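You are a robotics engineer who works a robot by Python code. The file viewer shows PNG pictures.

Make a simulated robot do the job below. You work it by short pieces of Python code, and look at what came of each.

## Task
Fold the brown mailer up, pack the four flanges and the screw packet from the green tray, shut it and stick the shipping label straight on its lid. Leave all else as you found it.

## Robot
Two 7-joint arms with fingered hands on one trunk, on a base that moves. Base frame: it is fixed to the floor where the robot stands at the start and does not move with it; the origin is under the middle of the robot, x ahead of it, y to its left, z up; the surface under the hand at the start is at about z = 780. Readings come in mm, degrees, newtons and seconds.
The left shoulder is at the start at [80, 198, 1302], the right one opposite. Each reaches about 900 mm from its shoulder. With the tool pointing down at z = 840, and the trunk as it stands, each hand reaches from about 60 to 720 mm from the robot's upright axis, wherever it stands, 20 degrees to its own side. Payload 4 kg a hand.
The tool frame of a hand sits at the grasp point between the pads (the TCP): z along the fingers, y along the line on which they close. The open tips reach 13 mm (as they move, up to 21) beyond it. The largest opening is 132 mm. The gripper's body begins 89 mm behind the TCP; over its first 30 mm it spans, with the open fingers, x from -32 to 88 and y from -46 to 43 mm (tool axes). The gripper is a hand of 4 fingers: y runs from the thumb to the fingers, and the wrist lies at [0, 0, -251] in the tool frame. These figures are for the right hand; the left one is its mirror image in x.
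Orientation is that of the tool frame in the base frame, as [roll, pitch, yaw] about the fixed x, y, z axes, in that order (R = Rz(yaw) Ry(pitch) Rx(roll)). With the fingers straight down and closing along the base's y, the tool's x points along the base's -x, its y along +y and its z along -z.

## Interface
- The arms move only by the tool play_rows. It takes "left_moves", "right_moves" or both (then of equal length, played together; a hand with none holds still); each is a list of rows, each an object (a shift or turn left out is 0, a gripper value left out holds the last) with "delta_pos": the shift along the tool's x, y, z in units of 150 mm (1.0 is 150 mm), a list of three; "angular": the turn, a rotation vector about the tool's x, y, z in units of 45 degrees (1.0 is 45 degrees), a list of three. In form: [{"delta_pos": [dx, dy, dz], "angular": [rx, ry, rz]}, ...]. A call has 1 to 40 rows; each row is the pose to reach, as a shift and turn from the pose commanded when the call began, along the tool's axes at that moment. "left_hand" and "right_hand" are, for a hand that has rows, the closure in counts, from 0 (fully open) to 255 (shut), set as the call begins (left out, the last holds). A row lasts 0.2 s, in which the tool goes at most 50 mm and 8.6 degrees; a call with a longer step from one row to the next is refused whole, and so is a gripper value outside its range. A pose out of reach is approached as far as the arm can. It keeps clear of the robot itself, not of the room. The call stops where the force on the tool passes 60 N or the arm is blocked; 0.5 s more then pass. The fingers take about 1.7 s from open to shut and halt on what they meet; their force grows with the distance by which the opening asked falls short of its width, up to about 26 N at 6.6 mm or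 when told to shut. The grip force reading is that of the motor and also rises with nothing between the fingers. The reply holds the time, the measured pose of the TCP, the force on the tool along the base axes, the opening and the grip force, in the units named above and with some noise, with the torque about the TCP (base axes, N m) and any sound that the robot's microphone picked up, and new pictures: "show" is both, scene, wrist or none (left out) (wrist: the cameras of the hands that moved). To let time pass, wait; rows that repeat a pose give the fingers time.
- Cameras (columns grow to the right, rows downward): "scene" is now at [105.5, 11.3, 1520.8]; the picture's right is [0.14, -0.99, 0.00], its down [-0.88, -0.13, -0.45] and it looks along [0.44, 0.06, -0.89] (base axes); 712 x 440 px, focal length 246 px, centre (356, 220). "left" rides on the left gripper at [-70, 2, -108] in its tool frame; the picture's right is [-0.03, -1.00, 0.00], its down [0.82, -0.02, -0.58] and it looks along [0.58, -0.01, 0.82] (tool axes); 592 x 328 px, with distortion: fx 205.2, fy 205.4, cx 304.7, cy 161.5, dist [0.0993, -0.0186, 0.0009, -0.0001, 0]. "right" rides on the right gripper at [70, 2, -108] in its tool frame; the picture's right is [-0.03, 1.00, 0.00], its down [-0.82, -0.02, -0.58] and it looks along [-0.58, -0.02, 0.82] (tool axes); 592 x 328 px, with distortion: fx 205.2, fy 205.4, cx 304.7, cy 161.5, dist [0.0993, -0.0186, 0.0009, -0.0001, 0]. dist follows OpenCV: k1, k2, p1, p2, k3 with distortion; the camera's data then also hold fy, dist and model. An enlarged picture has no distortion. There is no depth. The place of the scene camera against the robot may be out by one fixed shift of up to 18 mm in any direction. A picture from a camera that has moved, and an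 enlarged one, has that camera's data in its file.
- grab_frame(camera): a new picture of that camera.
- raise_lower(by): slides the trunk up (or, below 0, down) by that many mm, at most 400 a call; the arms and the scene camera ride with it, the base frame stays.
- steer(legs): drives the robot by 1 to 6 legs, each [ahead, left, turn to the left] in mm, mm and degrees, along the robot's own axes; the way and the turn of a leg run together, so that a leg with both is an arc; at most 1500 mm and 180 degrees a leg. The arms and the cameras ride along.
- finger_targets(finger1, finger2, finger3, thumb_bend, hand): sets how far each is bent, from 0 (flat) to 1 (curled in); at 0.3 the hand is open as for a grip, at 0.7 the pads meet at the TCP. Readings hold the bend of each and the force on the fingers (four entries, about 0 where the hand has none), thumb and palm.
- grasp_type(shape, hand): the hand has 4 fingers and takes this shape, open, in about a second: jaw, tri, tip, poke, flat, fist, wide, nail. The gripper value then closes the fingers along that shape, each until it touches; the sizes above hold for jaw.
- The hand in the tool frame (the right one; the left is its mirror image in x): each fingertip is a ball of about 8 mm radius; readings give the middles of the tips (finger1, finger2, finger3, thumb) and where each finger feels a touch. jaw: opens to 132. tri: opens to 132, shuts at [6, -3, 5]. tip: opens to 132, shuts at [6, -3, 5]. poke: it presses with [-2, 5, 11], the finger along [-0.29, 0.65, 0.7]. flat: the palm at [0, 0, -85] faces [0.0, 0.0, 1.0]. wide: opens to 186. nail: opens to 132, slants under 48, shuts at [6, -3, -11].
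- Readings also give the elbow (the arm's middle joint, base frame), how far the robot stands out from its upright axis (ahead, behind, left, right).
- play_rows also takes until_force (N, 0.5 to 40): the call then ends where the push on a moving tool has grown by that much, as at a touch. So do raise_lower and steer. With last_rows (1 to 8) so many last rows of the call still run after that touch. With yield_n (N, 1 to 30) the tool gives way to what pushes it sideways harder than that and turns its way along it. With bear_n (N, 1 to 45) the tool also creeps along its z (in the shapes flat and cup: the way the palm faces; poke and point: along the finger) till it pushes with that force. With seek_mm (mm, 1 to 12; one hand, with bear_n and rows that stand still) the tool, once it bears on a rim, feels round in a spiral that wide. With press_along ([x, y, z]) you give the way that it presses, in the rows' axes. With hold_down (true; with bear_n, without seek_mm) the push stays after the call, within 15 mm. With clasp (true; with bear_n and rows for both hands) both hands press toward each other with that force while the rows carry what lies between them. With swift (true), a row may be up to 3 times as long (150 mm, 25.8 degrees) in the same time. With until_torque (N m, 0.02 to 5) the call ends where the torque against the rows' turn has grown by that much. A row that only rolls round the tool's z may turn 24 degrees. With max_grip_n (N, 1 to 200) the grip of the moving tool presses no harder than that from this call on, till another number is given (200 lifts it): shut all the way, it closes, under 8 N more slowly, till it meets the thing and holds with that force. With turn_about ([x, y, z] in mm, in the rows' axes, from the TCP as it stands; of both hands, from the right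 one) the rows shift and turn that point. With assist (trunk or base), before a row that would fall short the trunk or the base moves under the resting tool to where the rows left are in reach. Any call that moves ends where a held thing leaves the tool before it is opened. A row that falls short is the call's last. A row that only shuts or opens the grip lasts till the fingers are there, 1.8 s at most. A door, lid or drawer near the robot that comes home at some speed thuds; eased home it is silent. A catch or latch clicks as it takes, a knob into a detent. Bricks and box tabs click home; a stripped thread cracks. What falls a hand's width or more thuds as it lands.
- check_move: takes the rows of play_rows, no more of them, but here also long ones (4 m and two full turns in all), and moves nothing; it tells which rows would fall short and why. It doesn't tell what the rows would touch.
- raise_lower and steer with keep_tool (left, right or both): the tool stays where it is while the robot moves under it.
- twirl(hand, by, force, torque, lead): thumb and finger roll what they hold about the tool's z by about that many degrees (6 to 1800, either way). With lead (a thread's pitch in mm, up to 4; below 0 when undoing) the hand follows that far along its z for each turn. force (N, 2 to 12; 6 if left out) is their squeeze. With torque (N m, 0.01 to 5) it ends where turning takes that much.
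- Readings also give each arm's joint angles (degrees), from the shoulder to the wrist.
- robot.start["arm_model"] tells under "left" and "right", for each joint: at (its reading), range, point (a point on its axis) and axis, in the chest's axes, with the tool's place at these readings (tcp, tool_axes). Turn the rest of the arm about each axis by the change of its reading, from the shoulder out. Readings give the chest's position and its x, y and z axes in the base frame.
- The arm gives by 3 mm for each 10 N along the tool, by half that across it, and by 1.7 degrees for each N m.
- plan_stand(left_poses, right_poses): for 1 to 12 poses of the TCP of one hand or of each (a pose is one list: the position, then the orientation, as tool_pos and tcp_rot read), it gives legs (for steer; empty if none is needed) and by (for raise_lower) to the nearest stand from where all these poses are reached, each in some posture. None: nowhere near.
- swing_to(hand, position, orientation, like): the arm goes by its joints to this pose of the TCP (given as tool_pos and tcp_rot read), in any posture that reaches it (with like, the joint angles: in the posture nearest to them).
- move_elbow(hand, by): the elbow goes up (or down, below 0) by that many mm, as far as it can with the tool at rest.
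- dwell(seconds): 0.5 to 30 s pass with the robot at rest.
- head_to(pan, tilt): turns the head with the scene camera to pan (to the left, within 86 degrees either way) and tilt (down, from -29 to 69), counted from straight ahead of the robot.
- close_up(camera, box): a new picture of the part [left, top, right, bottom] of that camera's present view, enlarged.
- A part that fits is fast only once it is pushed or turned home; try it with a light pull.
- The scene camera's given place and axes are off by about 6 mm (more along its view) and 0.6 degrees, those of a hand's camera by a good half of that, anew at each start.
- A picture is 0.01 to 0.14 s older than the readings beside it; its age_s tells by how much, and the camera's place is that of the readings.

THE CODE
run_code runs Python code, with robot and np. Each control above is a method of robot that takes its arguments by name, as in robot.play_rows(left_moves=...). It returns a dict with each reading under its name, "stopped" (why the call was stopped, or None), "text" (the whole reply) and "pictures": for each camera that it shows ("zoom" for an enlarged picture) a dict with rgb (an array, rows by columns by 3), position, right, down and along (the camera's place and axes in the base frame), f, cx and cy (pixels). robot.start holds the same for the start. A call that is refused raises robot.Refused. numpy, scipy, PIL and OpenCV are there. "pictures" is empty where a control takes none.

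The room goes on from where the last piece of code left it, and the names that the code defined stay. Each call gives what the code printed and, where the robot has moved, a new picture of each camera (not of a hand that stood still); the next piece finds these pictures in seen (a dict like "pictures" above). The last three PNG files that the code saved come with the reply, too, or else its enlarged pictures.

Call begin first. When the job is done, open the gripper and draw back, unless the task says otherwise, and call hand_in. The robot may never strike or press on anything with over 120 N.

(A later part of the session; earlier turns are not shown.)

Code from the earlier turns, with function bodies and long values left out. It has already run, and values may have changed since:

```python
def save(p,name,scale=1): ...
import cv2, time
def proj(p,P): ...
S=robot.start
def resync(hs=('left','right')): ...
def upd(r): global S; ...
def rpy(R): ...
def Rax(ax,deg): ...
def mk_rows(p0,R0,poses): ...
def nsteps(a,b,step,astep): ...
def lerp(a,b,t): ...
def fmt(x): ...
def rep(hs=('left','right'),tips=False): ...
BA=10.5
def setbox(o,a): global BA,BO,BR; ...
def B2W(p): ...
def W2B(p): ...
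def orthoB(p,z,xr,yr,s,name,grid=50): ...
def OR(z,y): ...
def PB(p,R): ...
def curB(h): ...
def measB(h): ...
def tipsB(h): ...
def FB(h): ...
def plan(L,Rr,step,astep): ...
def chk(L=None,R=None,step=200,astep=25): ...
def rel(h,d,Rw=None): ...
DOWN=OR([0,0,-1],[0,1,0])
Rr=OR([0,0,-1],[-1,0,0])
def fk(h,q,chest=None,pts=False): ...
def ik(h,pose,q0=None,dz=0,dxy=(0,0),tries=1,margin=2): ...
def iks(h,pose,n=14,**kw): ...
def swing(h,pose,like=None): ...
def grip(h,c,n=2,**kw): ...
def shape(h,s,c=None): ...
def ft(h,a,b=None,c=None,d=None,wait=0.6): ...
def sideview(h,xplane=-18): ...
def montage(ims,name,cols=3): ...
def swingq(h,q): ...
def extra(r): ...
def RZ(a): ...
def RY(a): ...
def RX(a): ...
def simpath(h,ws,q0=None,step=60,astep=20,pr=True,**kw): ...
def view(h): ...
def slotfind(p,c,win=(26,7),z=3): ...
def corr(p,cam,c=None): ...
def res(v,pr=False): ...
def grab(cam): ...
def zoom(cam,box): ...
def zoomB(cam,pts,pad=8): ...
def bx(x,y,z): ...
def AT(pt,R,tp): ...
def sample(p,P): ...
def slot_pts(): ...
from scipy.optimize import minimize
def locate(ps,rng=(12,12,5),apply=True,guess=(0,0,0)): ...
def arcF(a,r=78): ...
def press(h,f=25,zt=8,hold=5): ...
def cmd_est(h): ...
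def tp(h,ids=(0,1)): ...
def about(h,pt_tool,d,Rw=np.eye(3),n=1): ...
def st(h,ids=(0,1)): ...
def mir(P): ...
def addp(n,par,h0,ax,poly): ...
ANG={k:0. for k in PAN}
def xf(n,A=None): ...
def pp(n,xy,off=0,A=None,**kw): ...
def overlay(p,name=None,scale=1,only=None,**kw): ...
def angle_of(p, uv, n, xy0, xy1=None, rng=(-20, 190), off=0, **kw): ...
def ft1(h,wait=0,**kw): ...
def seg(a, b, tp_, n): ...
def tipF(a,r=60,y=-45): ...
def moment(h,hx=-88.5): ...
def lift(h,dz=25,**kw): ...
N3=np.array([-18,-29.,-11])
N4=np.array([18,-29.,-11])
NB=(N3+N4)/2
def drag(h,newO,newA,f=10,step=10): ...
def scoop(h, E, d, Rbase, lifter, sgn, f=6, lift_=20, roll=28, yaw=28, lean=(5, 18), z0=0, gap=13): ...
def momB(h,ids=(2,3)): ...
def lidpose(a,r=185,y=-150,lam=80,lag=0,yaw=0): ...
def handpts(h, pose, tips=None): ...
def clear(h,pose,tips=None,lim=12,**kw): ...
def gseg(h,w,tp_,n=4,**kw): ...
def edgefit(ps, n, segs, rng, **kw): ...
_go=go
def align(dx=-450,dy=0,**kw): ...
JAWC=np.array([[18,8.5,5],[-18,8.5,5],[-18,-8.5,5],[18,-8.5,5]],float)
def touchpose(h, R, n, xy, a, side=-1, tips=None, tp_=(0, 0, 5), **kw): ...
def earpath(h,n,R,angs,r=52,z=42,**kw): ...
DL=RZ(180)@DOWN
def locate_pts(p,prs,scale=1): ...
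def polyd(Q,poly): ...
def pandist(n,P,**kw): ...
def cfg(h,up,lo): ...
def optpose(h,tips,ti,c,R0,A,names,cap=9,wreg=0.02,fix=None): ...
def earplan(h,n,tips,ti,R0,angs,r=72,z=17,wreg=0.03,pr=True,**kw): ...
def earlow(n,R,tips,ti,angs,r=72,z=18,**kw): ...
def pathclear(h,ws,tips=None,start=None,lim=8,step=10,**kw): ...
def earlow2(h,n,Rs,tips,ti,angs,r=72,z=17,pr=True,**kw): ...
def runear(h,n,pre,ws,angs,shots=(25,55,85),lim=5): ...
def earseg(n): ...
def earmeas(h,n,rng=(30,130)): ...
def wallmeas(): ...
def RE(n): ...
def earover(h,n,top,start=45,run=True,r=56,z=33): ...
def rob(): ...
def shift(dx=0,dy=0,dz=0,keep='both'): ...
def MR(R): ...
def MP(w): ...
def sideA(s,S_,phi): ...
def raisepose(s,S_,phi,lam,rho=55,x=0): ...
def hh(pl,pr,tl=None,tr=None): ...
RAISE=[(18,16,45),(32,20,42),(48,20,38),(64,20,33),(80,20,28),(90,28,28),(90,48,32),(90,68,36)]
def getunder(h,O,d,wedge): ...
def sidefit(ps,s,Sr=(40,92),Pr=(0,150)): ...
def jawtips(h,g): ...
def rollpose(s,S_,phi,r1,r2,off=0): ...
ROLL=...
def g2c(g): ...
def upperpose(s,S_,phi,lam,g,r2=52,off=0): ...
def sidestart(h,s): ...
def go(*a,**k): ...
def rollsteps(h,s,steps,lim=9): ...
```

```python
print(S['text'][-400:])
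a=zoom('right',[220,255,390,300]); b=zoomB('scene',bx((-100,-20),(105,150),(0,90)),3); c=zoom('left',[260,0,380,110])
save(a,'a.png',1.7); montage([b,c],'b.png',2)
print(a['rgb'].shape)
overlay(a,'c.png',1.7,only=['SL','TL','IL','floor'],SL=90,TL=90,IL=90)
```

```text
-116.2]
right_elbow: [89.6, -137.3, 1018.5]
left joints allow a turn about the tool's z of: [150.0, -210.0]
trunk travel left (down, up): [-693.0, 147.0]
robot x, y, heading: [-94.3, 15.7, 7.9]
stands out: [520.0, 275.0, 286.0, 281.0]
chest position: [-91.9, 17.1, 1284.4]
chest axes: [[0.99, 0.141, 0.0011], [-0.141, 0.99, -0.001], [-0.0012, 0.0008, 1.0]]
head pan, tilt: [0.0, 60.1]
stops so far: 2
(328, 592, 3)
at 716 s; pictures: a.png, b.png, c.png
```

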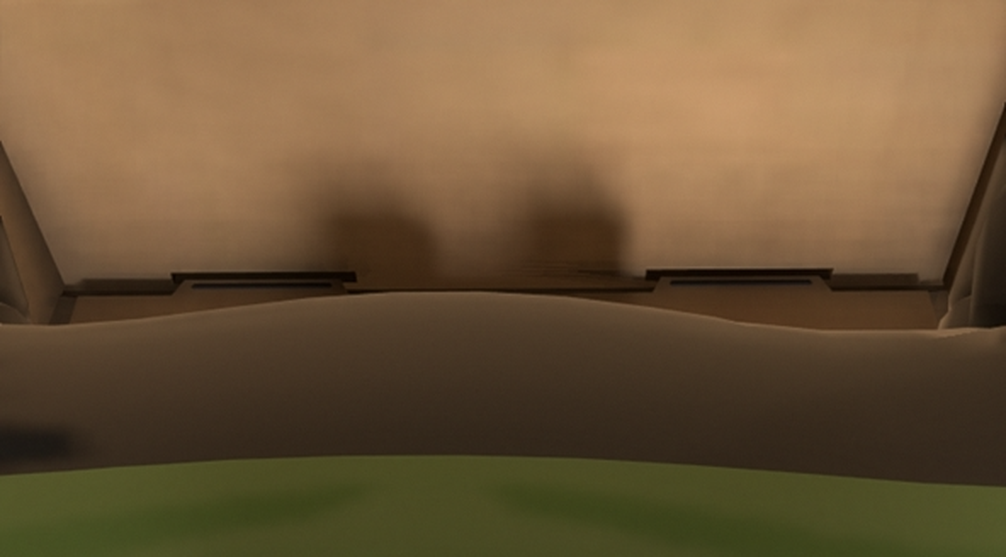

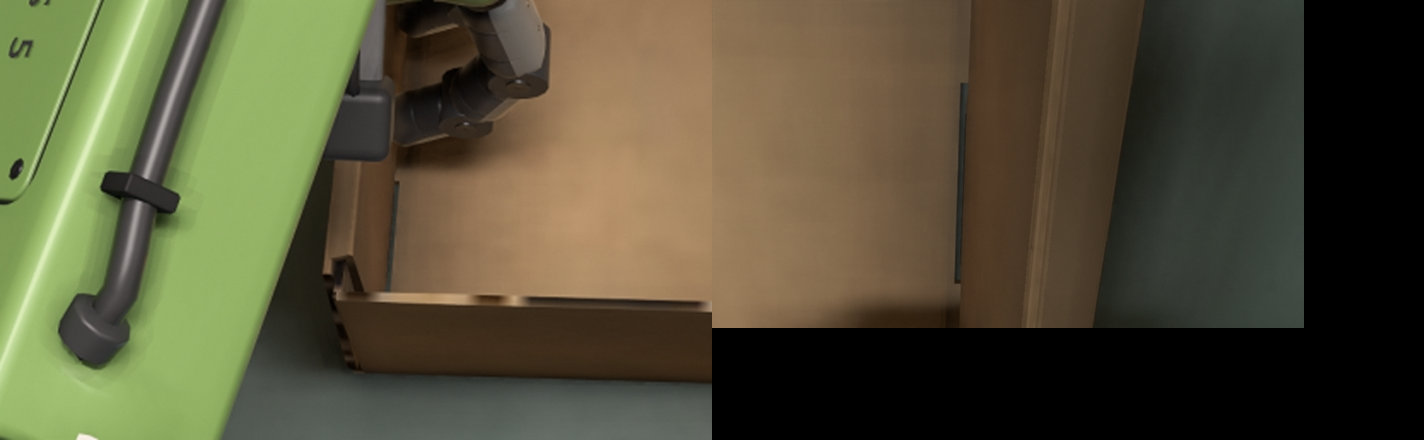

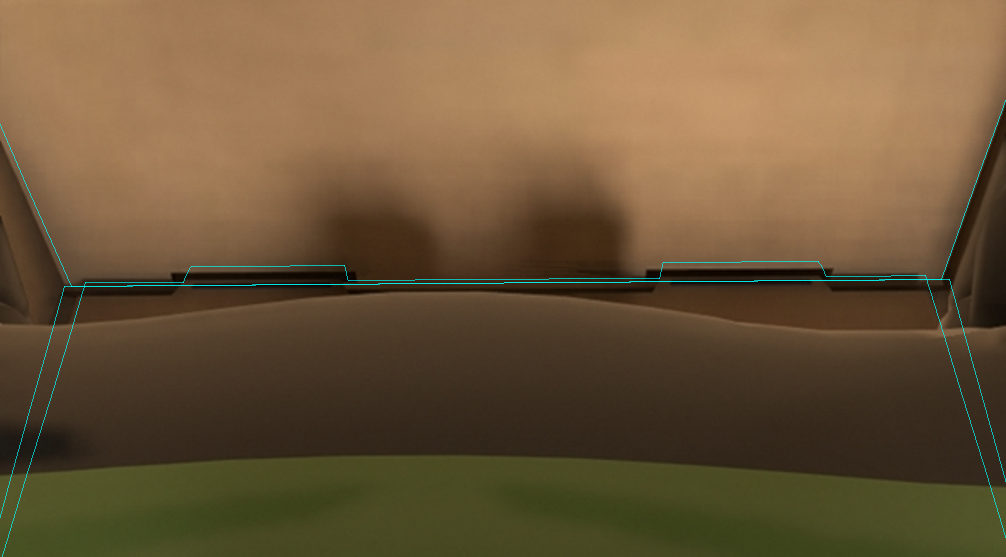

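```python
print(S['left_fingertips'],S['left_grip_width'],S['left_finger_force'],S['left_bend']); rep(['left'],True)
for c in (226,220):
    grip('left',c,3); print(c,S['left_fingertips'],S['left_grip_width'],S['left_finger_force'],S['left_finger forces'],fmt(FB('left')))
a=zoom('right',[220,255,390,300]); c=zoom('left',[260,0,380,110]); montage([a,c],'a.png',2)
```

```text
[[-17.9, 7.8, 3.6], [18.4, 9.3, 2.6], [18.1, -9.9, 3.4], [-17.4, -10.7, 3.0]] 14.6 21.4 [0.71, 0.7, 0.7, 0.66]
left: box [-1.4, 129.7, 32.8] F [-0.9, 4.8, 0.5] z [-0.0, 0.06, -1.0] y [0.01, -1.0, -0.06] w 14.6 ff [15.0, 14.2, 17.2, 0.0, 16.3, 0.0]
   tips [[-19.3, 122.0, 28.8], [17.0, 120.6, 29.6], [16.6, 139.9, 30.0], [-18.9, 140.4, 30.5]] J [-17.1, -22.5, 71.4, 51.4, 41.5, -126.8, -29.6] elb [-294.8, 197.0, 264.2]
226 [[-17.4, 10.2, 3.3], [18.4, 11.6, 2.6], [18.5, -11.8, 2.9], [-18.6, -12.2, 3.3]] 16.1 0.1 [1.8, 1.8, 1.9, 0.1, 2.0, 0.1] [-0.8, -0.1, 0.5]
220 [[-17.4, 10.2, 3.3], [18.2, 10.0, 3.0], [18.5, -11.8, 2.9], [-18.6, -12.2, 3.3]] 17.9 0.1 [1.9, 1.9, 1.8, 0.0, 1.8, 0.1] [-0.2, 0.0, -0.5]
at 719 s; pictures: scene, left, a.png
```

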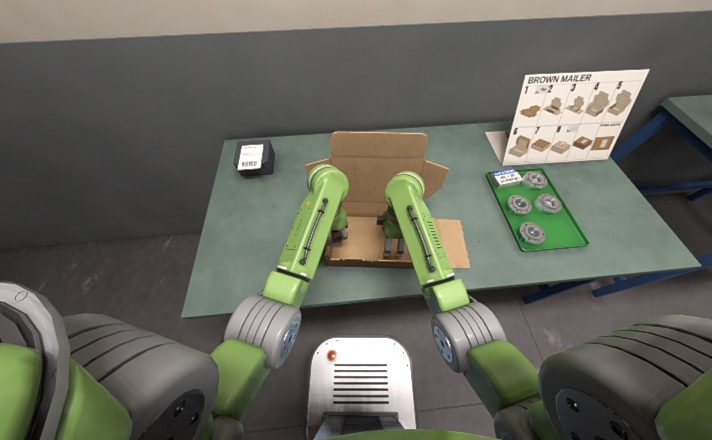

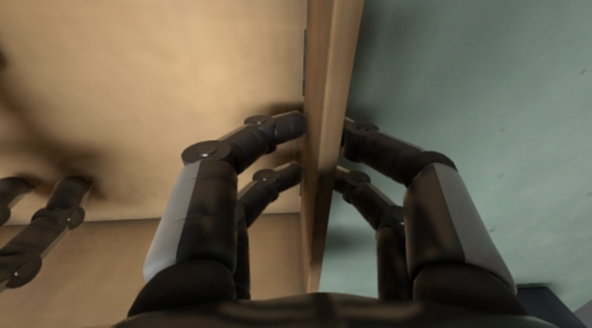

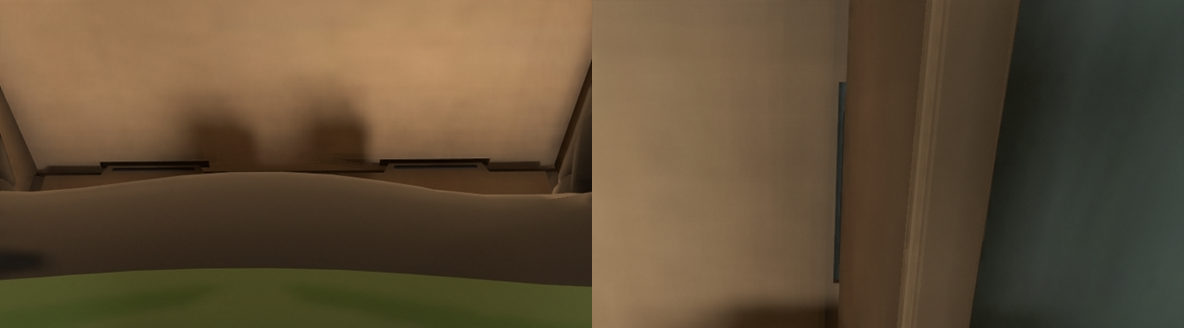

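```python
go(L=rel('left',[-34,0,1]),step=4,until_force=9,hold=1); rep(['left'],True)
Rp=RX(42)@DOWN
def presspose(s,x,z,y=128.5,lam=42):
    sy=1 if s=='L' else -1
    return AT([x,sy*y,z+8],RX(sy*lam)@(DOWN if sy>0 else DL),(0,-8.5,5))
wp=[([-5,-55,115],Rr),([20,-30,125],RX(15)@DOWN),presspose('L',48,120,y=70),presspose('L',48,100),presspose('L',48,84)]
ANG.update(SL=90,TL=60,IL=120)
pathclear('right',wp[1:],JAWC,start=(np.array(wp[0][0],float),wp[0][1]))
for w in wp: print(hh(measB('left'),w,None,JAWC),fmt(w[0]-251*w[1][:,2]))
simpath('right',wp); chk(R=wp)
```

```text
left: box [-31.8, 129.8, 36.5] F [5.4, 4.8, 0.2] z [0.0, 0.06, -1.0] y [0.0, -1.0, -0.06] w 17.3 ff [1.4, 1.2, 3.1, 0.0, 4.8, 0.1]
left: box [-31.8, 129.8, 36.5] F [5.4, 4.8, 0.2] z [0.0, 0.06, -1.0] y [0.0, -1.0, -0.06] w 17.3 ff [1.4, 1.2, 3.1, 0.0, 4.8, 0.1]
   tips [[-49.2, 119.8, 32.6], [-13.6, 120.1, 32.9], [-13.4, 141.9, 34.3], [-50.5, 142.1, 33.9]] J [-18.6, -31.5, 75.4, 57.1, 42.0, -127.6, -27.7] elb [-325.0, 204.2, 262.9]
  clearance: {'TL': (-1, 3, 24), 'IL': (-1, 3, 24), 'lid': (7, 3, 66), 'eBL': (4, 3, 24), 'SL': (3, 3, 24)}
79 [-5.0, -55.0, 366.0]
70 [20.0, -95.0, 367.4]
18 [48.0, -95.0, 323.9]
5 [48.0, -36.5, 303.9]
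0 [48.0, -36.5, 287.9]
   right [-5.0, -55.0, 115.0] err 0.0 [ -17.  -25.   80.   57.   59. -147. -103.]
   right [20.0, -30.0, 125.0] err 0.0 [ -10.  -26.   93.   39.   61. -128.  -29.]
   right [48.0, 73.0, 137.4] err 0.0 [  -9.  -17.   82.   36.   77. -111.  -39.]
   right [48.0, 131.5, 117.4] err 0.0 [ -17.  -12.   75.   34.   71. -102.  -40.]
   right [48.0, 131.5, 101.4] err 0.0 [ -17.  -11.   73.   34.   71. -100.  -42.]
every row is in reach
right fingertips at the last pose, as now bent (base frame): [[369.0, 216.0, 902.0], [405.0, 220.0, 902.0], [412.0, 156.0, 844.0], [376.0, 152.0, 844.0]]
at 722 s; pictures: scene, left
```

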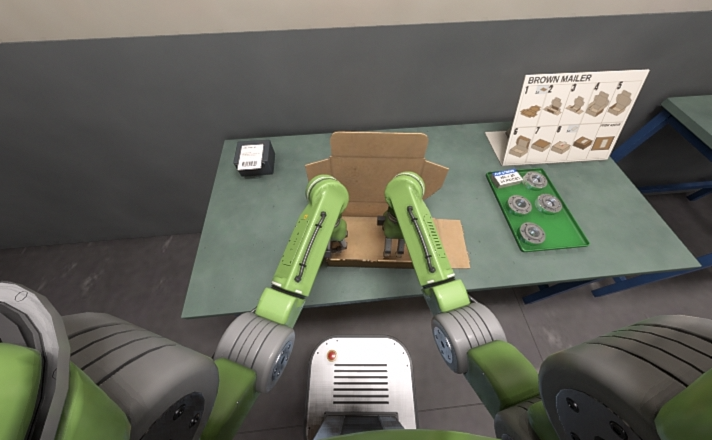

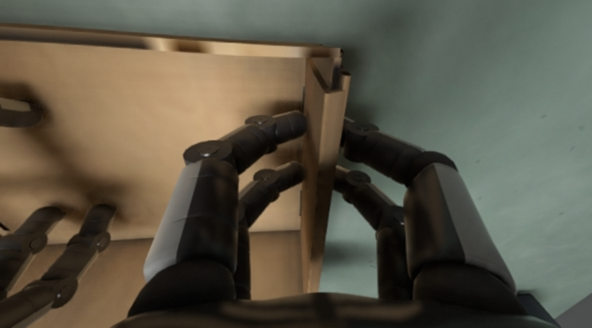

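```python
w0=curB('left'); c=w0[0]+w0[1]@np.array([0,0,5.])
gseg('left',AT(c+[-10,1,0],RY(-12)@w0[1],(0,0,5)),(0,0,5),4,until_force=9); go(L=rel('left',[2,0,0]),hold=1)
print(clear('left',measB('left')))
wp=[([-5,-55,115],Rr),([20,-30,125],RX(15)@DOWN),presspose('L',45,120,y=70),presspose('L',45,98)]
for w in wp: print(hh(measB('left'),w,None,JAWC))
lift('right',20); go(R=wp[:2],rh=250,quiet=True,astep=8); rep()
go(R=wp[2:],step=15,quiet=True,until_force=6,hold=1); rep()
locate([grab('left'),zoomB('scene',bx((-100,120),(-220,220),(0,)))],rng=(4,2,1.5))
overlay(grab('right'),'a.png',2,only=['SL','TL','IL'])
```

```text
left: box [-44.4, 131.0, 36.4] F [2.8, 3.1, 1.1] z [0.21, 0.06, -0.98] y [0.01, -1.0, -0.06] w 18.1 ff [2.8, 1.5, 2.7, 0.0, 4.3, 0.1]
{'eFL': (-7, 12), 'SL': (-1, 24), 'IL': (-4, 0)}
104
84
45
22
  (resync right 6.2 0.3 )
left: box [-42.3, 128.9, 36.3] F [-0.2, -0.8, 1.2] z [0.21, 0.06, -0.98] y [0.01, -1.0, -0.06] w 17.4 ff [3.9, 2.6, 2.3, 0.0, 3.7, 0.1]
right: box [20.8, -30.6, 124.1] F [-0.1, 1.2, 0.1] z [0.0, 0.25, -0.97] y [0.0, 0.97, 0.25] w 2.0 ff [0.0, 0.1, 0.0, 0.0, 0.0, 0.0]
left: box [-42.3, 129.8, 35.7] F [1.5, -0.4, 0.8] z [0.2, 0.06, -0.98] y [0.01, -1.0, -0.06] w 17.9 ff [3.8, 2.4, 2.2, 0.0, 3.6, 0.1]
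right: box [44.7, 131.7, 116.2] F [-0.3, -0.1, 0.5] z [-0.0, 0.67, -0.74] y [0.0, 0.74, 0.67] w 2.0 ff [0.0, 0.0, 0.0, 0.0, 0.0, 0.0]
locate [2.5 0.4 0.3] score 11.8
at 736 s; pictures: scene, right, left, a.png
```

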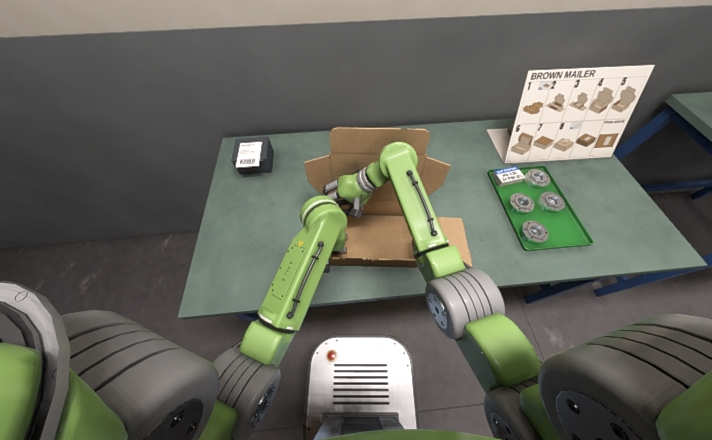

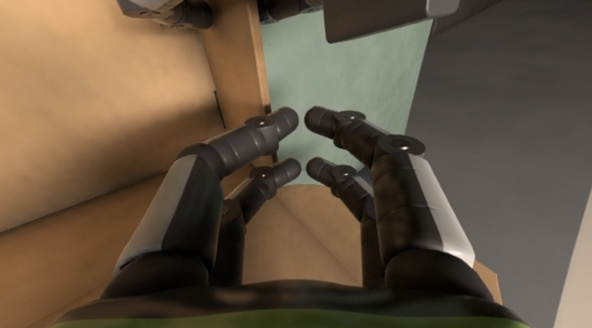

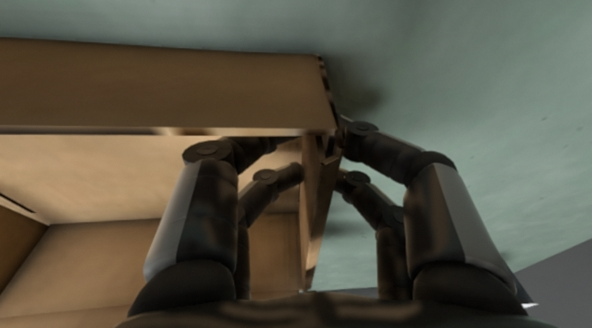

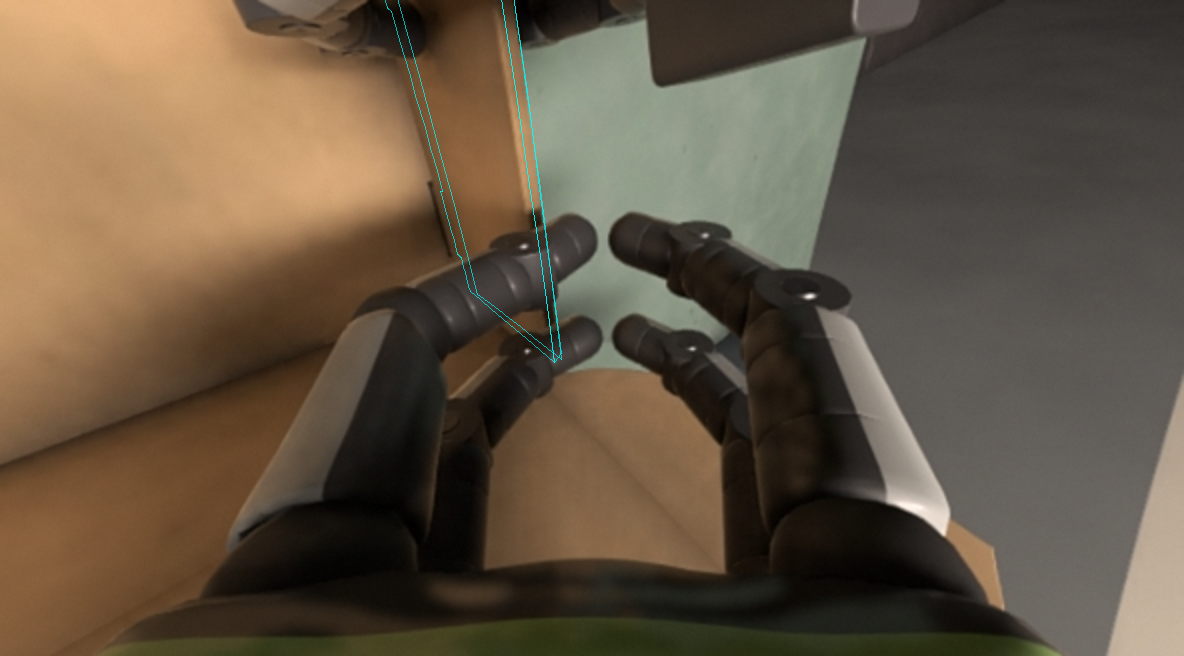

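```python
go(R=presspose('L',43,78,y=128),step=1.5,until_force=5); print(fmt(tipsB('right')[3]))
ims=[]
for k in range(6):
    r=go(R=rel('right',[0,0,-2]),step=1,hold=2,quiet=True); print(fmt(tipsB('right')[3]),fmt(FB('right')),S['right_finger forces'],fmt(FB('left')))
    if 'click' in r['text'] or FB('right')[2]>26: break
a=zoom('right',[170,40,310,150]); b=zoom('left',[250,130,370,310]); montage([a,b],'a.png',2); wallmeas()
```

```text
>> touch row 14 
right: box [43.7, 131.9, 101.6] F [-1.7, -0.5, 3.9] z [-0.0, 0.67, -0.74] y [-0.0, 0.74, 0.67] w 1.9 ff [0.0, 0.0, 2.3, 0.0, 2.4, 0.0]
[25.7, 129.3, 91.6]
[24.9, 129.0, 91.6] [-2.0, 0.7, 7.6] [0.0, 0.0, 2.8, 0.0, 4.0, 0.0] [1.0, 0.2, 0.9]
[26.9, 127.5, 93.7] [-3.3, -1.5, 9.8] [0.0, 0.1, 4.4, 0.1, 5.9, 0.0] [1.4, 1.2, 0.5]
[27.6, 128.3, 92.7] [-1.1, -1.6, 13.0] [0.1, 0.0, 7.1, 0.0, 6.4, 0.0] [2.8, 0.6, -0.2]
[25.5, 128.2, 89.9] [-1.4, -1.4, 15.6] [0.0, 0.0, 7.8, 0.1, 7.8, 0.0] [2.4, 1.0, -1.0]
[26.1, 128.8, 89.9] [-2.4, -1.7, 17.9] [0.0, 0.1, 9.0, 0.1, 8.7, 0.1] [2.4, 1.9, -0.2]
  >> None | heard: click, click
[26.6, 127.6, 90.1] [-2.5, -0.5, 19.3] [0.0, 0.0, 11.7, 0.1, 7.2, 0.0] [3.4, 0.7, -1.2]
B 84.0 F 83.25
at 748 s; pictures: scene, right, a.png
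```

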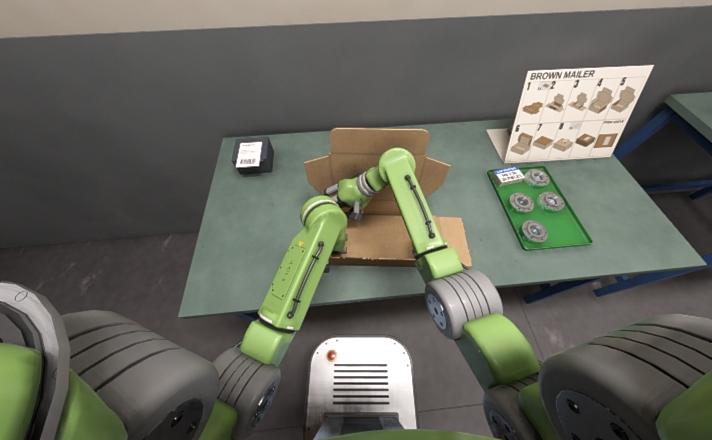

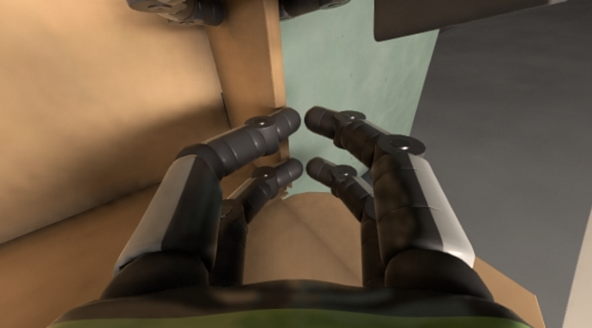

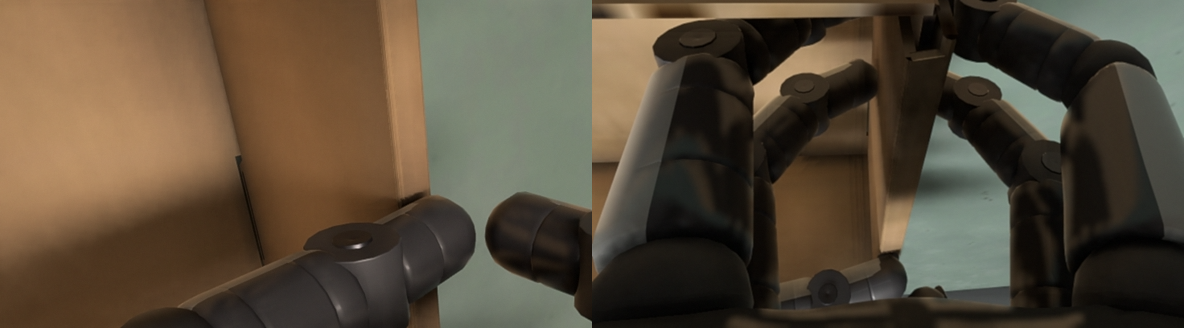

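```python
go(R=rel('right',[0,0,-1.5]),step=1,hold=2)
grip('left',150,3); print(extra(S))
go(R=rel('right',[0,0,32]),step=5,hold=2)
go(R=[([20,-30,135],RX(15)@DOWN),([0,-220,135],RX(10)@DOWN)],quiet=True)
go(L=[rel('left',[8,0,75]),([-10,200,140],DL)],step=15,quiet=True,hold=1)
ANG.update(SL=90,TL=90,IL=90,eBL=90,eFL=90)
z=wallmeas(); z2=zoomB('scene',bx((-100,100),(-140,140),(0,90)))
locate([grab('left'),grab('right'),z2],rng=(4,4,1.5)); wallmeas()
overlay(z,'a.png',1.4); save(zoomB('scene',bx((-100,100),(60,140),(0,90))),'b.png',1.5)
```

```text
right: box [44.1, 131.2, 98.2] F [-3.2, -1.0, 23.6] z [0.0, 0.67, -0.74] y [-0.01, 0.74, 0.67] w 1.7 ff [0.1, 0.1, 11.5, 0.1, 11.0, 0.0]

right: box [43.5, 130.9, 118.6] F [-0.2, -0.5, 0.1] z [-0.0, 0.67, -0.74] y [0.0, 0.74, 0.67] w 1.9 ff [0.1, 0.0, 0.1, 0.0, 0.0, 0.1]
  (resync left 3.7 0.3 )
B 84.25 F 82.75
locate [-5.2 -4.   1.1] score 31.5
B 83.0 F 87.0
at 760 s; pictures: scene, right, left, a.png, b.png
```

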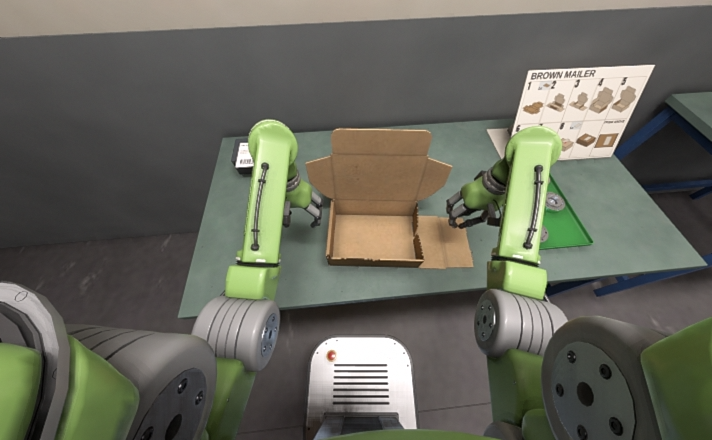

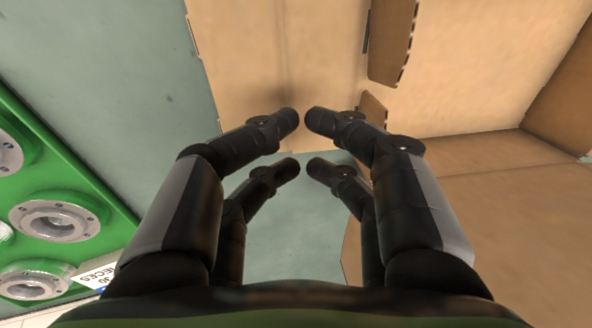

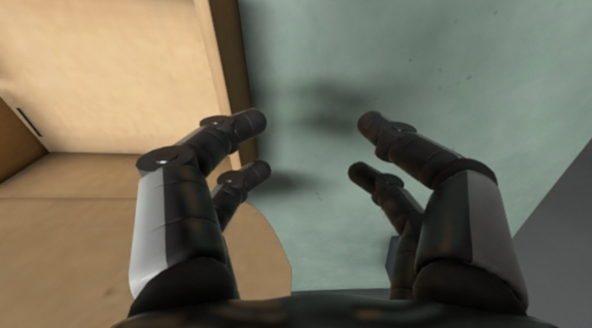

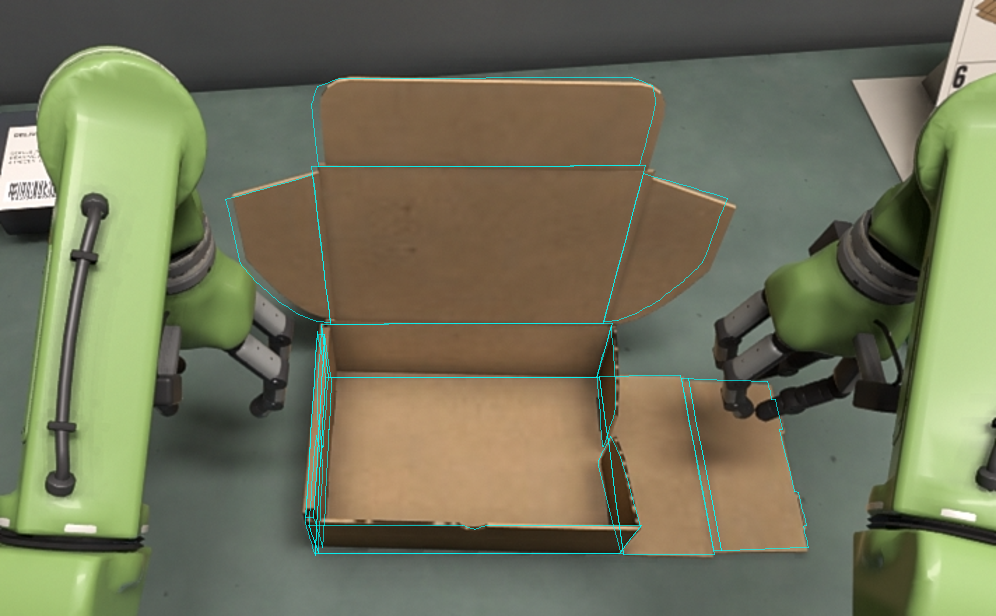

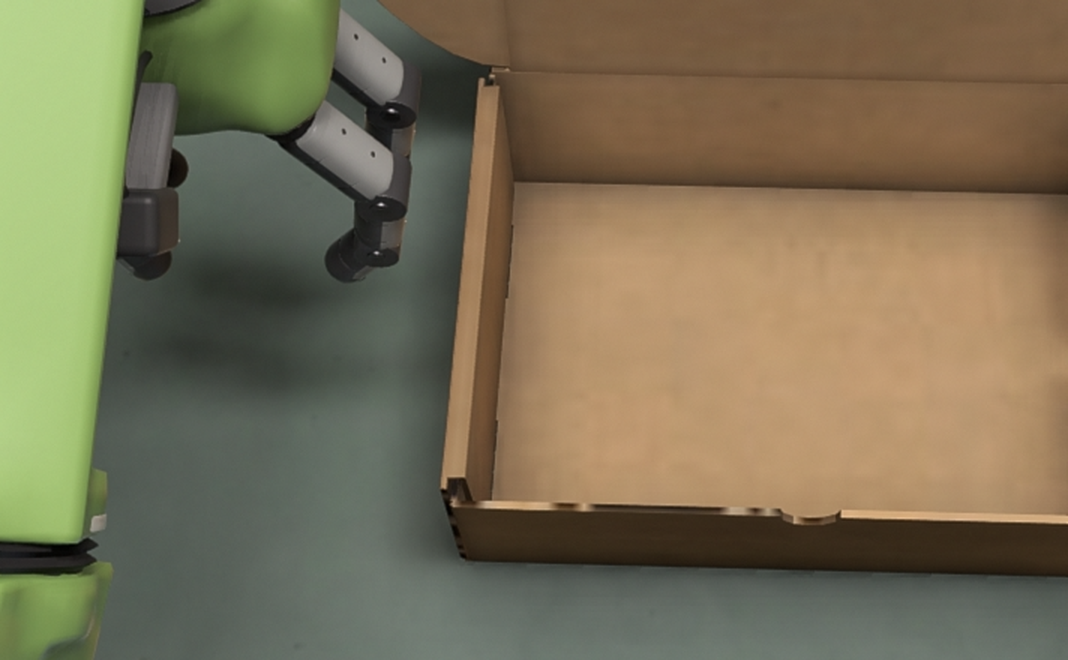

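```python
def gradim(p,s):
    g=cv2.GaussianBlur(p['rgb'].astype(np.float32),(0,0),1.0); m=np.sqrt((cv2.Sobel(g,-1,1,0)**2+cv2.Sobel(g,-1,0,1)**2).sum(2))
    return cv2.GaussianBlur(np.sqrt(m),(0,0),s)
def fitpose(ps,segs,free=(),apply=True,scales=(5,2.5,1.2),pose=True):
    v=np.zeros(3+len(free))
    for s in scales:
        G=[gradim(p,s) for p in ps]
        def f(v):
            A={**ANG,**{k:ANG[k]+d for k,d in zip(free,v[3:])}}
            P=np.concatenate([pp(sg_[0],np.linspace(sg_[1],sg_[2],20),sg_[3] if len(sg_)>3 else 0,A) for sg_ in segs])
            if pose: P=P@RZ(v[2]).T+[v[0],v[1],0]
            P=B2W(P); sc=0
            for p,m in zip(ps,G):
                uv=np.nan_to_num(proj(p,P),nan=-9).astype(np.float32); sc+=cv2.remap(m,uv[None,:,0],uv[None,:,1],cv2.INTER_LINEAR).mean()
            return -sc
        st_=np.r_[2,2,1,np.full(len(free),1.5)]*s/3
        r=minimize(f,v,method='Nelder-Mead',options=dict(initial_simplex=np.vstack([v,v+np.diag(st_)]),maxfev=500,xatol=.05,fatol=1e-3)); v=r.x
    if not pose: v[:3]=0
    print('fit',np.round(v[:3],2),{k:round(ANG[k]+d,1) for k,d in zip(free,v[3:])},round(-r.fun,2))
    if apply:
        setbox(B2W([v[0],v[1],0]),BA+v[2])
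        for k,d in zip(free,v[3:]): ANG[k]=ANG[k]+d
segFlatR=[('IR',(-83.5,-294),(83.5,-294),1.5),('IR',(-83.5,-294),(-86.5,-218),1.5),('IR',(83.5,-294),(86.5,-218),1.5),('SR',(-90,-140),(-90,-211),0),('SR',(90,-140),(90,-211),1.5),('F',(-88.5,-128),(-88.5,128),-1.5)]
segLid=[('tuck',(412,-90),(412,90)),('tuck',(345,117.5),(392,117.5)),('tuck',(345,-117.5),(392,-117.5)),('wL',(242,190.5),(309.5,190.5)),('wR',(242,-190.5),(309.5,-190.5)),('wL',(333,122),(309.5,190.5)),('wR',(333,-122),(309.5,-190.5))]
segFt=[('F',(-166.5,-128),(-166.5,128))]
go(R=([0,-330,135],RX(10)@DOWN),quiet=True)
go(L=[([-5,120,125],Rr),([-5,58,120],Rr),([-5,58,30],Rr)],lh=120,astep=8,quiet=True,hold=1); press('left',32)
z=zoomB('scene',bx((-100,120),(-300,200),(0,330))); z2=zoomB('scene',bx((-100,100),(-300,-60),(0,80)))
fitpose([z,z2,grab('right')],segFlatR); fitpose([z],segLid+segFt,free=('B','F'),pose=False)
montage([overlay(z),overlay(z2)],'a.png',2)
shape('right','nail',175)
```

```text
>> touch row 7 (
left: box [-4.4, 58.5, 17.2] F [-4.4, 3.6, 32.9] z [-0.0, -0.01, -1.0] y [-1.0, -0.01, 0.0] w 70.7 ff [12.1, 10.9, 10.6, 0.1, 0.1, 0.0]
   tips [[-48.7, 75.8, 12.6], [-48.5, 39.9, 11.5], [37.4, 40.4, 12.6], [38.7, 76.9, 13.1]] J [-25.1, -14.6, 58.6, 58.5, 46.5, -128.6, -108.3] elb [-277.2, 192.1, 236.0]
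fit [ 3.4 -1.2 -1.6] {} 27.5
fit [0. 0. 0.] {'B': np.float64(84.6), 'F': np.float64(83.7)} 10.8
at 775 s; pictures: scene, right, left, a.png
```

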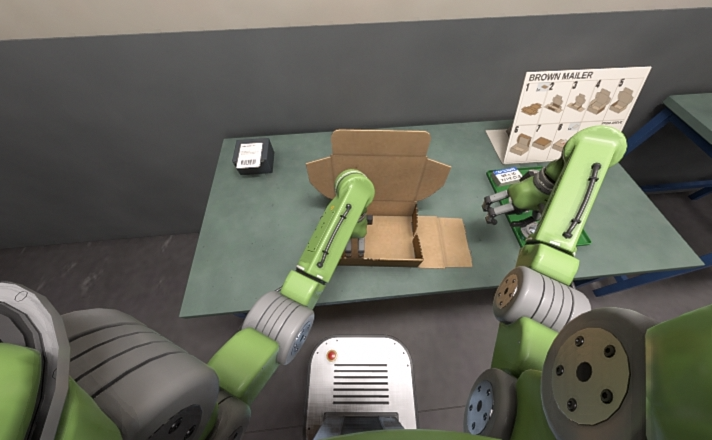

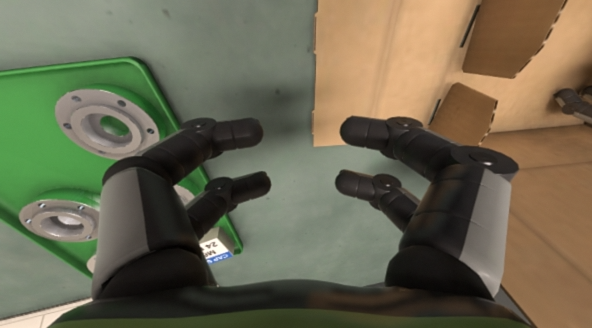

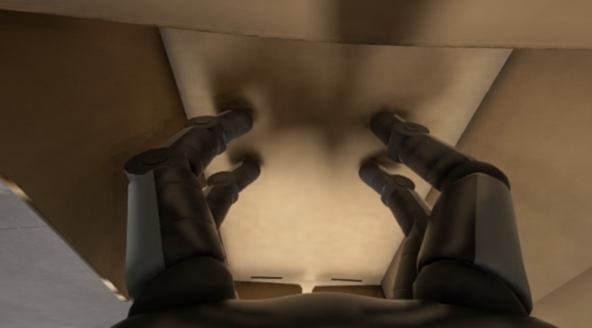

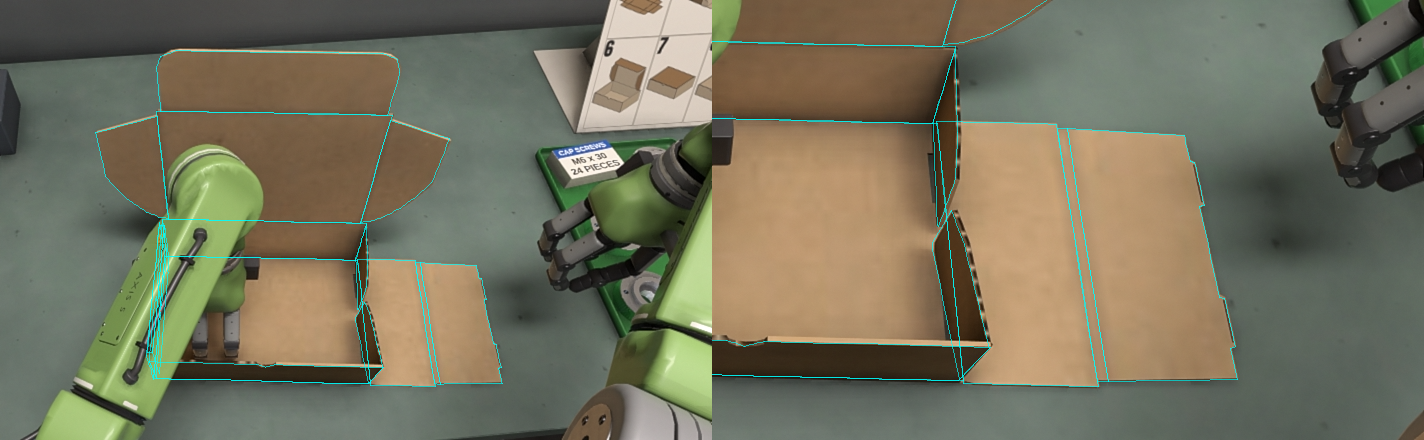

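```python
shift(0,-40,0)
z2=zoomB('scene',bx((-100,100),(-300,-60),(0,80))); fitpose([z2,grab('right')],segFlatR,scales=(2.5,1.2))
O=scoop('right',(17,-294),(0,1,0),DOWN,N3,-1,f=5,lift_=21)
save(zoom('right',[160,60,400,260]),'a.png',1.3)
```

```text
None 
([-454.4, -16.9], np.float64(1.4), 1275)
fit [ 0.1 -0.   0. ] {} 16.42
  >> touch row 8 (
     tips [[-24.3, -253.1, 13.3], [11.6, -251.4, 13.4], [17.2, -307.9, 7.9], [-19.5, -312.0, 8.2]] F [-0.2, -0.5, 0.3] other [-8.1, 1.4, 33.1]
  >> touch row 10 
     tips [[-26.0, -242.6, 13.9], [9.9, -241.0, 13.9], [15.2, -298.3, 8.2], [-21.2, -301.5, 9.1]] F [-1.1, -3.0, 2.3] other [-6.4, 2.6, 32.9]
     tips [[-26.1, -242.9, 13.8], [9.8, -241.4, 14.0], [15.1, -298.6, 8.0], [-21.4, -301.8, 8.9]] F [0.5, -4.9, 0.8] other [-7.6, 2.5, 32.6]
     tips [[-0.8, -234.6, 25.4], [28.3, -247.8, 41.8], [15.8, -298.4, 29.7], [-15.3, -290.3, 11.0]] F [0.1, -1.0, -1.0] other [-7.4, 1.1, 32.9]
at 787 s; pictures: scene, right, a.png
```

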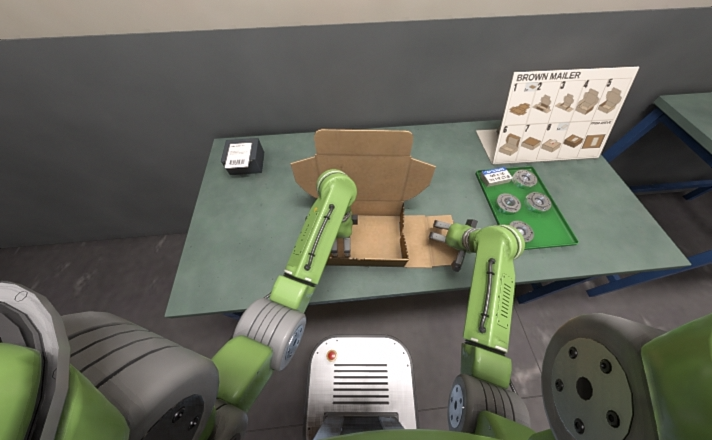

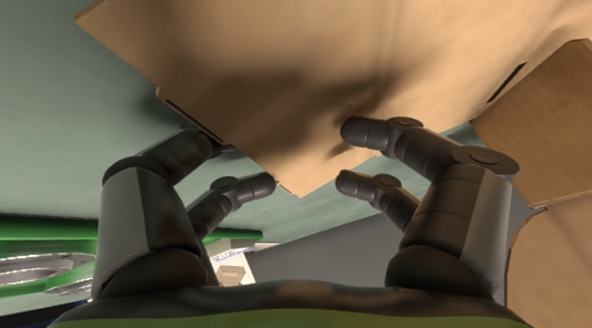

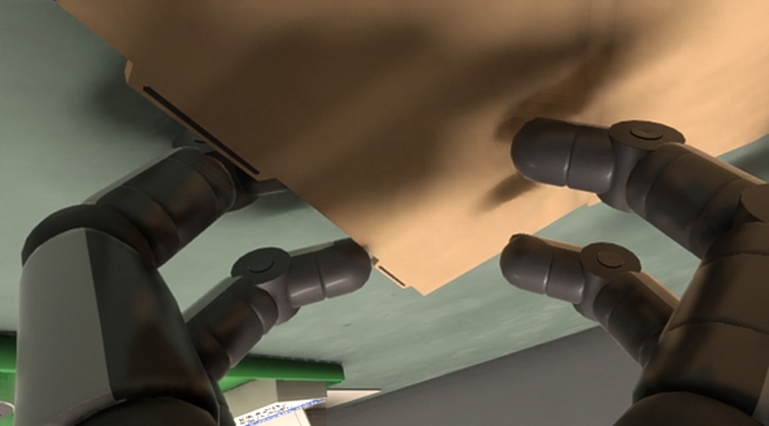

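```python
getunder('right',O,(0,1,0),N4)
ims=[]; ok=True
for S_,phi,lam in RAISE[:-1]:
    r=gseg('right',raisepose('R',S_,phi,lam),NB,5,hold=1,**({'until_force':7} if S_>60 else {})); print(S_,phi,fmt(FB('right')),S['right_finger forces'])
    if S_ in (32,80,90): ims.append(overlay(grab('right'),**sideA('R',S_,phi)))
    if r['stopped'] or sum(S['right_finger forces'])<0.45: ok=False; break
montage(ims,'a.png',2)
if ok:
    for S_,phi,lam in [(75,30,30),(58,25,35),(45,25,40)]: gseg('right',raisepose('R',S_,phi,lam),NB,4)
    go(R=rel('right',[0,-45,50]),quiet=True,hold=1)
    z=zoomB('scene',bx((-100,100),(-260,-60),(0,150))); p=grab('right')
    sa=sidefit([z,p],'R',Sr=(45,75),Pr=(0,40)); print(sa); ANG.update(sideA('R',*sa)); montage([overlay(z),overlay(p)],'b.png',2)
```

```text
[[15.9, -299.3, 28.6], [-14.6, -283.9, 16.0]] [-0.9, -0.8, -0.7] [0.0, 0.1, 0.1, 0.0, 0.5, 0.0]
    [[19.2, -292.9, 33.4], [-13.3, -279.2, 28.1]] [-0.4, -0.6, -0.9] [0.0, 0.1, 0.5, 0.0, 0.4, 0.1]
    [[19.0, -278.0, 46.2], [-17.1, -272.1, 44.1]] [0.2, -0.1, -1.1] [0.0, 0.0, 0.3, 0.0, 0.8, 0.0]
18 16 [-0.5, -1.4, 0.1] [0.1, 0.0, 0.5, 0.1, 0.8, 0.1]
32 20 [-0.6, 0.3, -0.9] [0.1, 0.0, 0.8, 0.0, 0.5, 0.0]
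48 20 [0.2, -0.1, -0.2] [0.1, 0.0, 0.3, 0.1, 0.6, 0.1]
64 20 [0.1, -0.4, 0.0] [0.0, 0.0, 0.1, 0.1, 1.0, 0.0]
80 20 [-0.5, -0.6, 0.6] [0.0, 0.1, 0.0, 0.0, 0.9, 0.0]
90 28 [-0.2, -1.2, 0.2] [0.0, 0.0, 0.1, 0.0, 1.7, 0.0]
90 48 [-0.3, -2.8, 1.6] [0.0, 0.1, 2.5, 0.0, 0.0, 0.0]
(np.float64(63.0), np.float64(8.0))
at 807 s; pictures: scene, right, a.png, b.png
```

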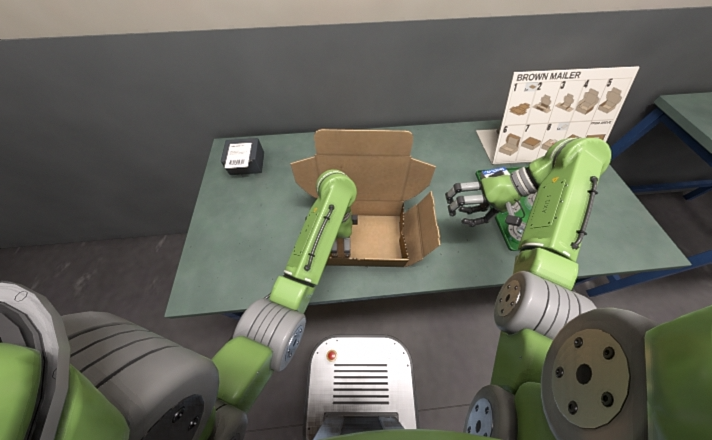

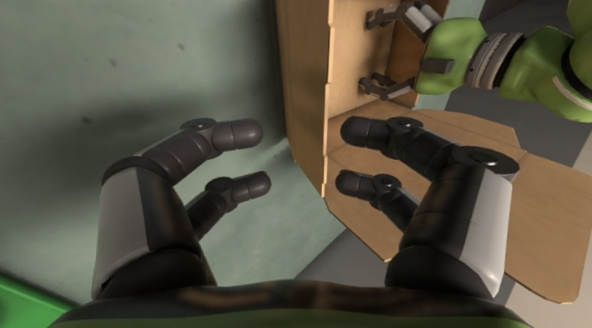

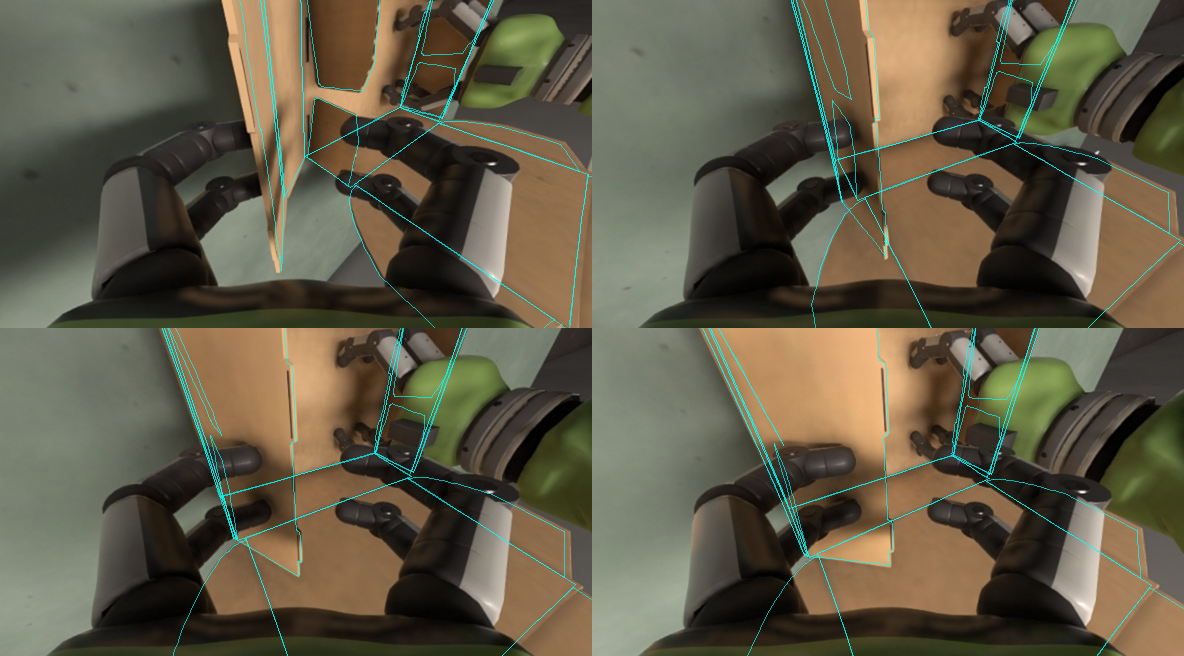

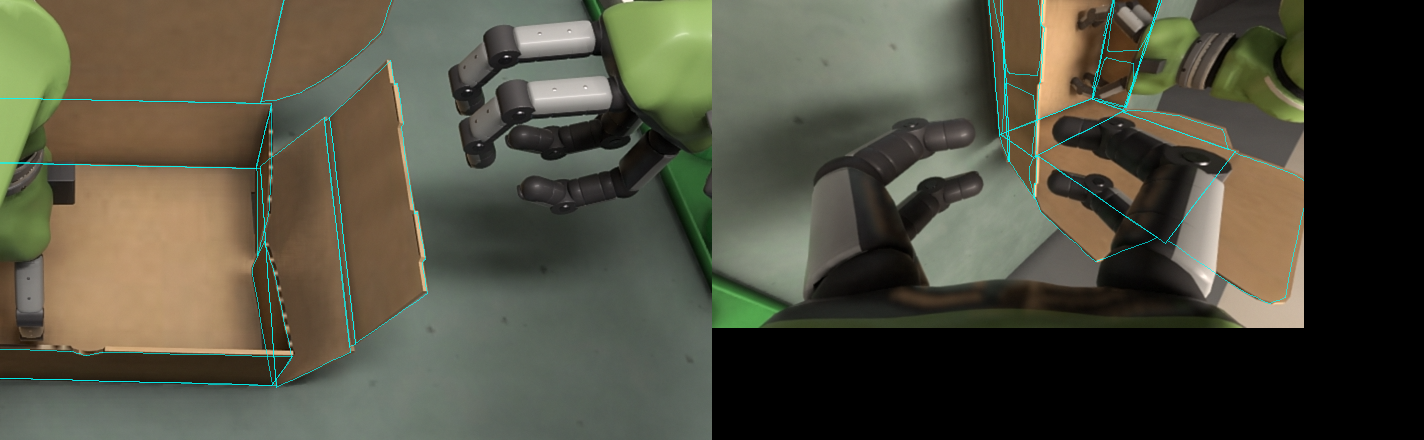

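```python
go(R=rel('right',[0,-22,0]),quiet=True)
def sidestart(h,s):
    k='L' if h=='left' else 'R'; sy=1 if s=='L' else -1
    shape(h,'jaw',g2c(94))
    w=upperpose(s,62,8,60,94,off=12)
    pathclear(h,[(w[0]+[0,sy*25,25],w[1]),w]); go(**{k:[(w[0]+[0,sy*25,25],w[1]),w]},quiet=True,astep=8)
    r=go(**{k:[upperpose(s,a,f,60,94) for a,f in [(62,10),(75,18),(87,25),(89,40)]]},step=6,until_force=7,quiet=True); print(fmt(FB(h)),S[h+'_finger forces'])
    return not r['stopped']
if sidestart('right','R'): rollsteps('right','R',ROLL[2:10])
save(zoomB('scene',bx((-100,100),(-200,-20),(0,140))),'b.png',1.4)
```

```text
clearance: {}
[0.1, -1.7, -0.1] [0.1, 1.6, 0.0, 0.0, 0.0, 0.0]
(88, 55) g 94 w 77.7 [1.1, -1.5, 2.4] [0.8, 1.6, 0.1, 0.1, 0.0, 0.1] [[-96.6, 124.1], [-143.1, 44.1]]
(89, 70) g 92 w 76.8 [-0.3, -1.4, 0.4] [0.7, 0.9, 0.1, 0.0, 0.0, 0.0] [[-82.7, 114.1], [-143.2, 42.5]]
(89, 85) g 88 w 76.5 [0.6, 0.3, 1.1] [0.7, 0.8, 0.1, 0.0, 0.1, 0.0] [[-71.7, 104.4], [-143.0, 43.1]]
(89, 100) g 82 w 68.1 [-0.4, 0.2, 1.0] [0.9, 0.5, 0.0, 0.0, 0.0, 0.0] [[-71.0, 85.8], [-142.7, 43.0]]
(89, 115) g 75 w 58.7 [-0.1, -0.4, 2.5] [1.0, 1.0, 0.1, 0.0, 0.0, 0.0] [[-72.7, 70.5], [-142.9, 39.9]]
(89, 130) g 66 w 50.7 [-0.2, 0.8, 1.9] [0.9, 0.7, 0.0, 0.0, 0.3, 0.1] [[-74.7, 54.2], [-142.9, 35.3]]
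(89, 143) g 58 w 40.0 [-0.5, -2.6, 0.9] [0.9, 1.2, 1.8, 0.0, 1.8, 0.0] [[-89.0, 43.4], [-139.8, 33.3]]
  >> stopped in row 3 (right hand): the held thing left the tool; the commanded pose is now the measured one | 
(89, 155) g 48 w 27.7 [0.3, -1.4, 0.8] [1.1, 0.8, 1.7, 0.0, 1.0, 0.1] [[-100.3, 38.2], [-141.0, 35.6]]
at 840 s; pictures: scene, right, a.png, b.png
```

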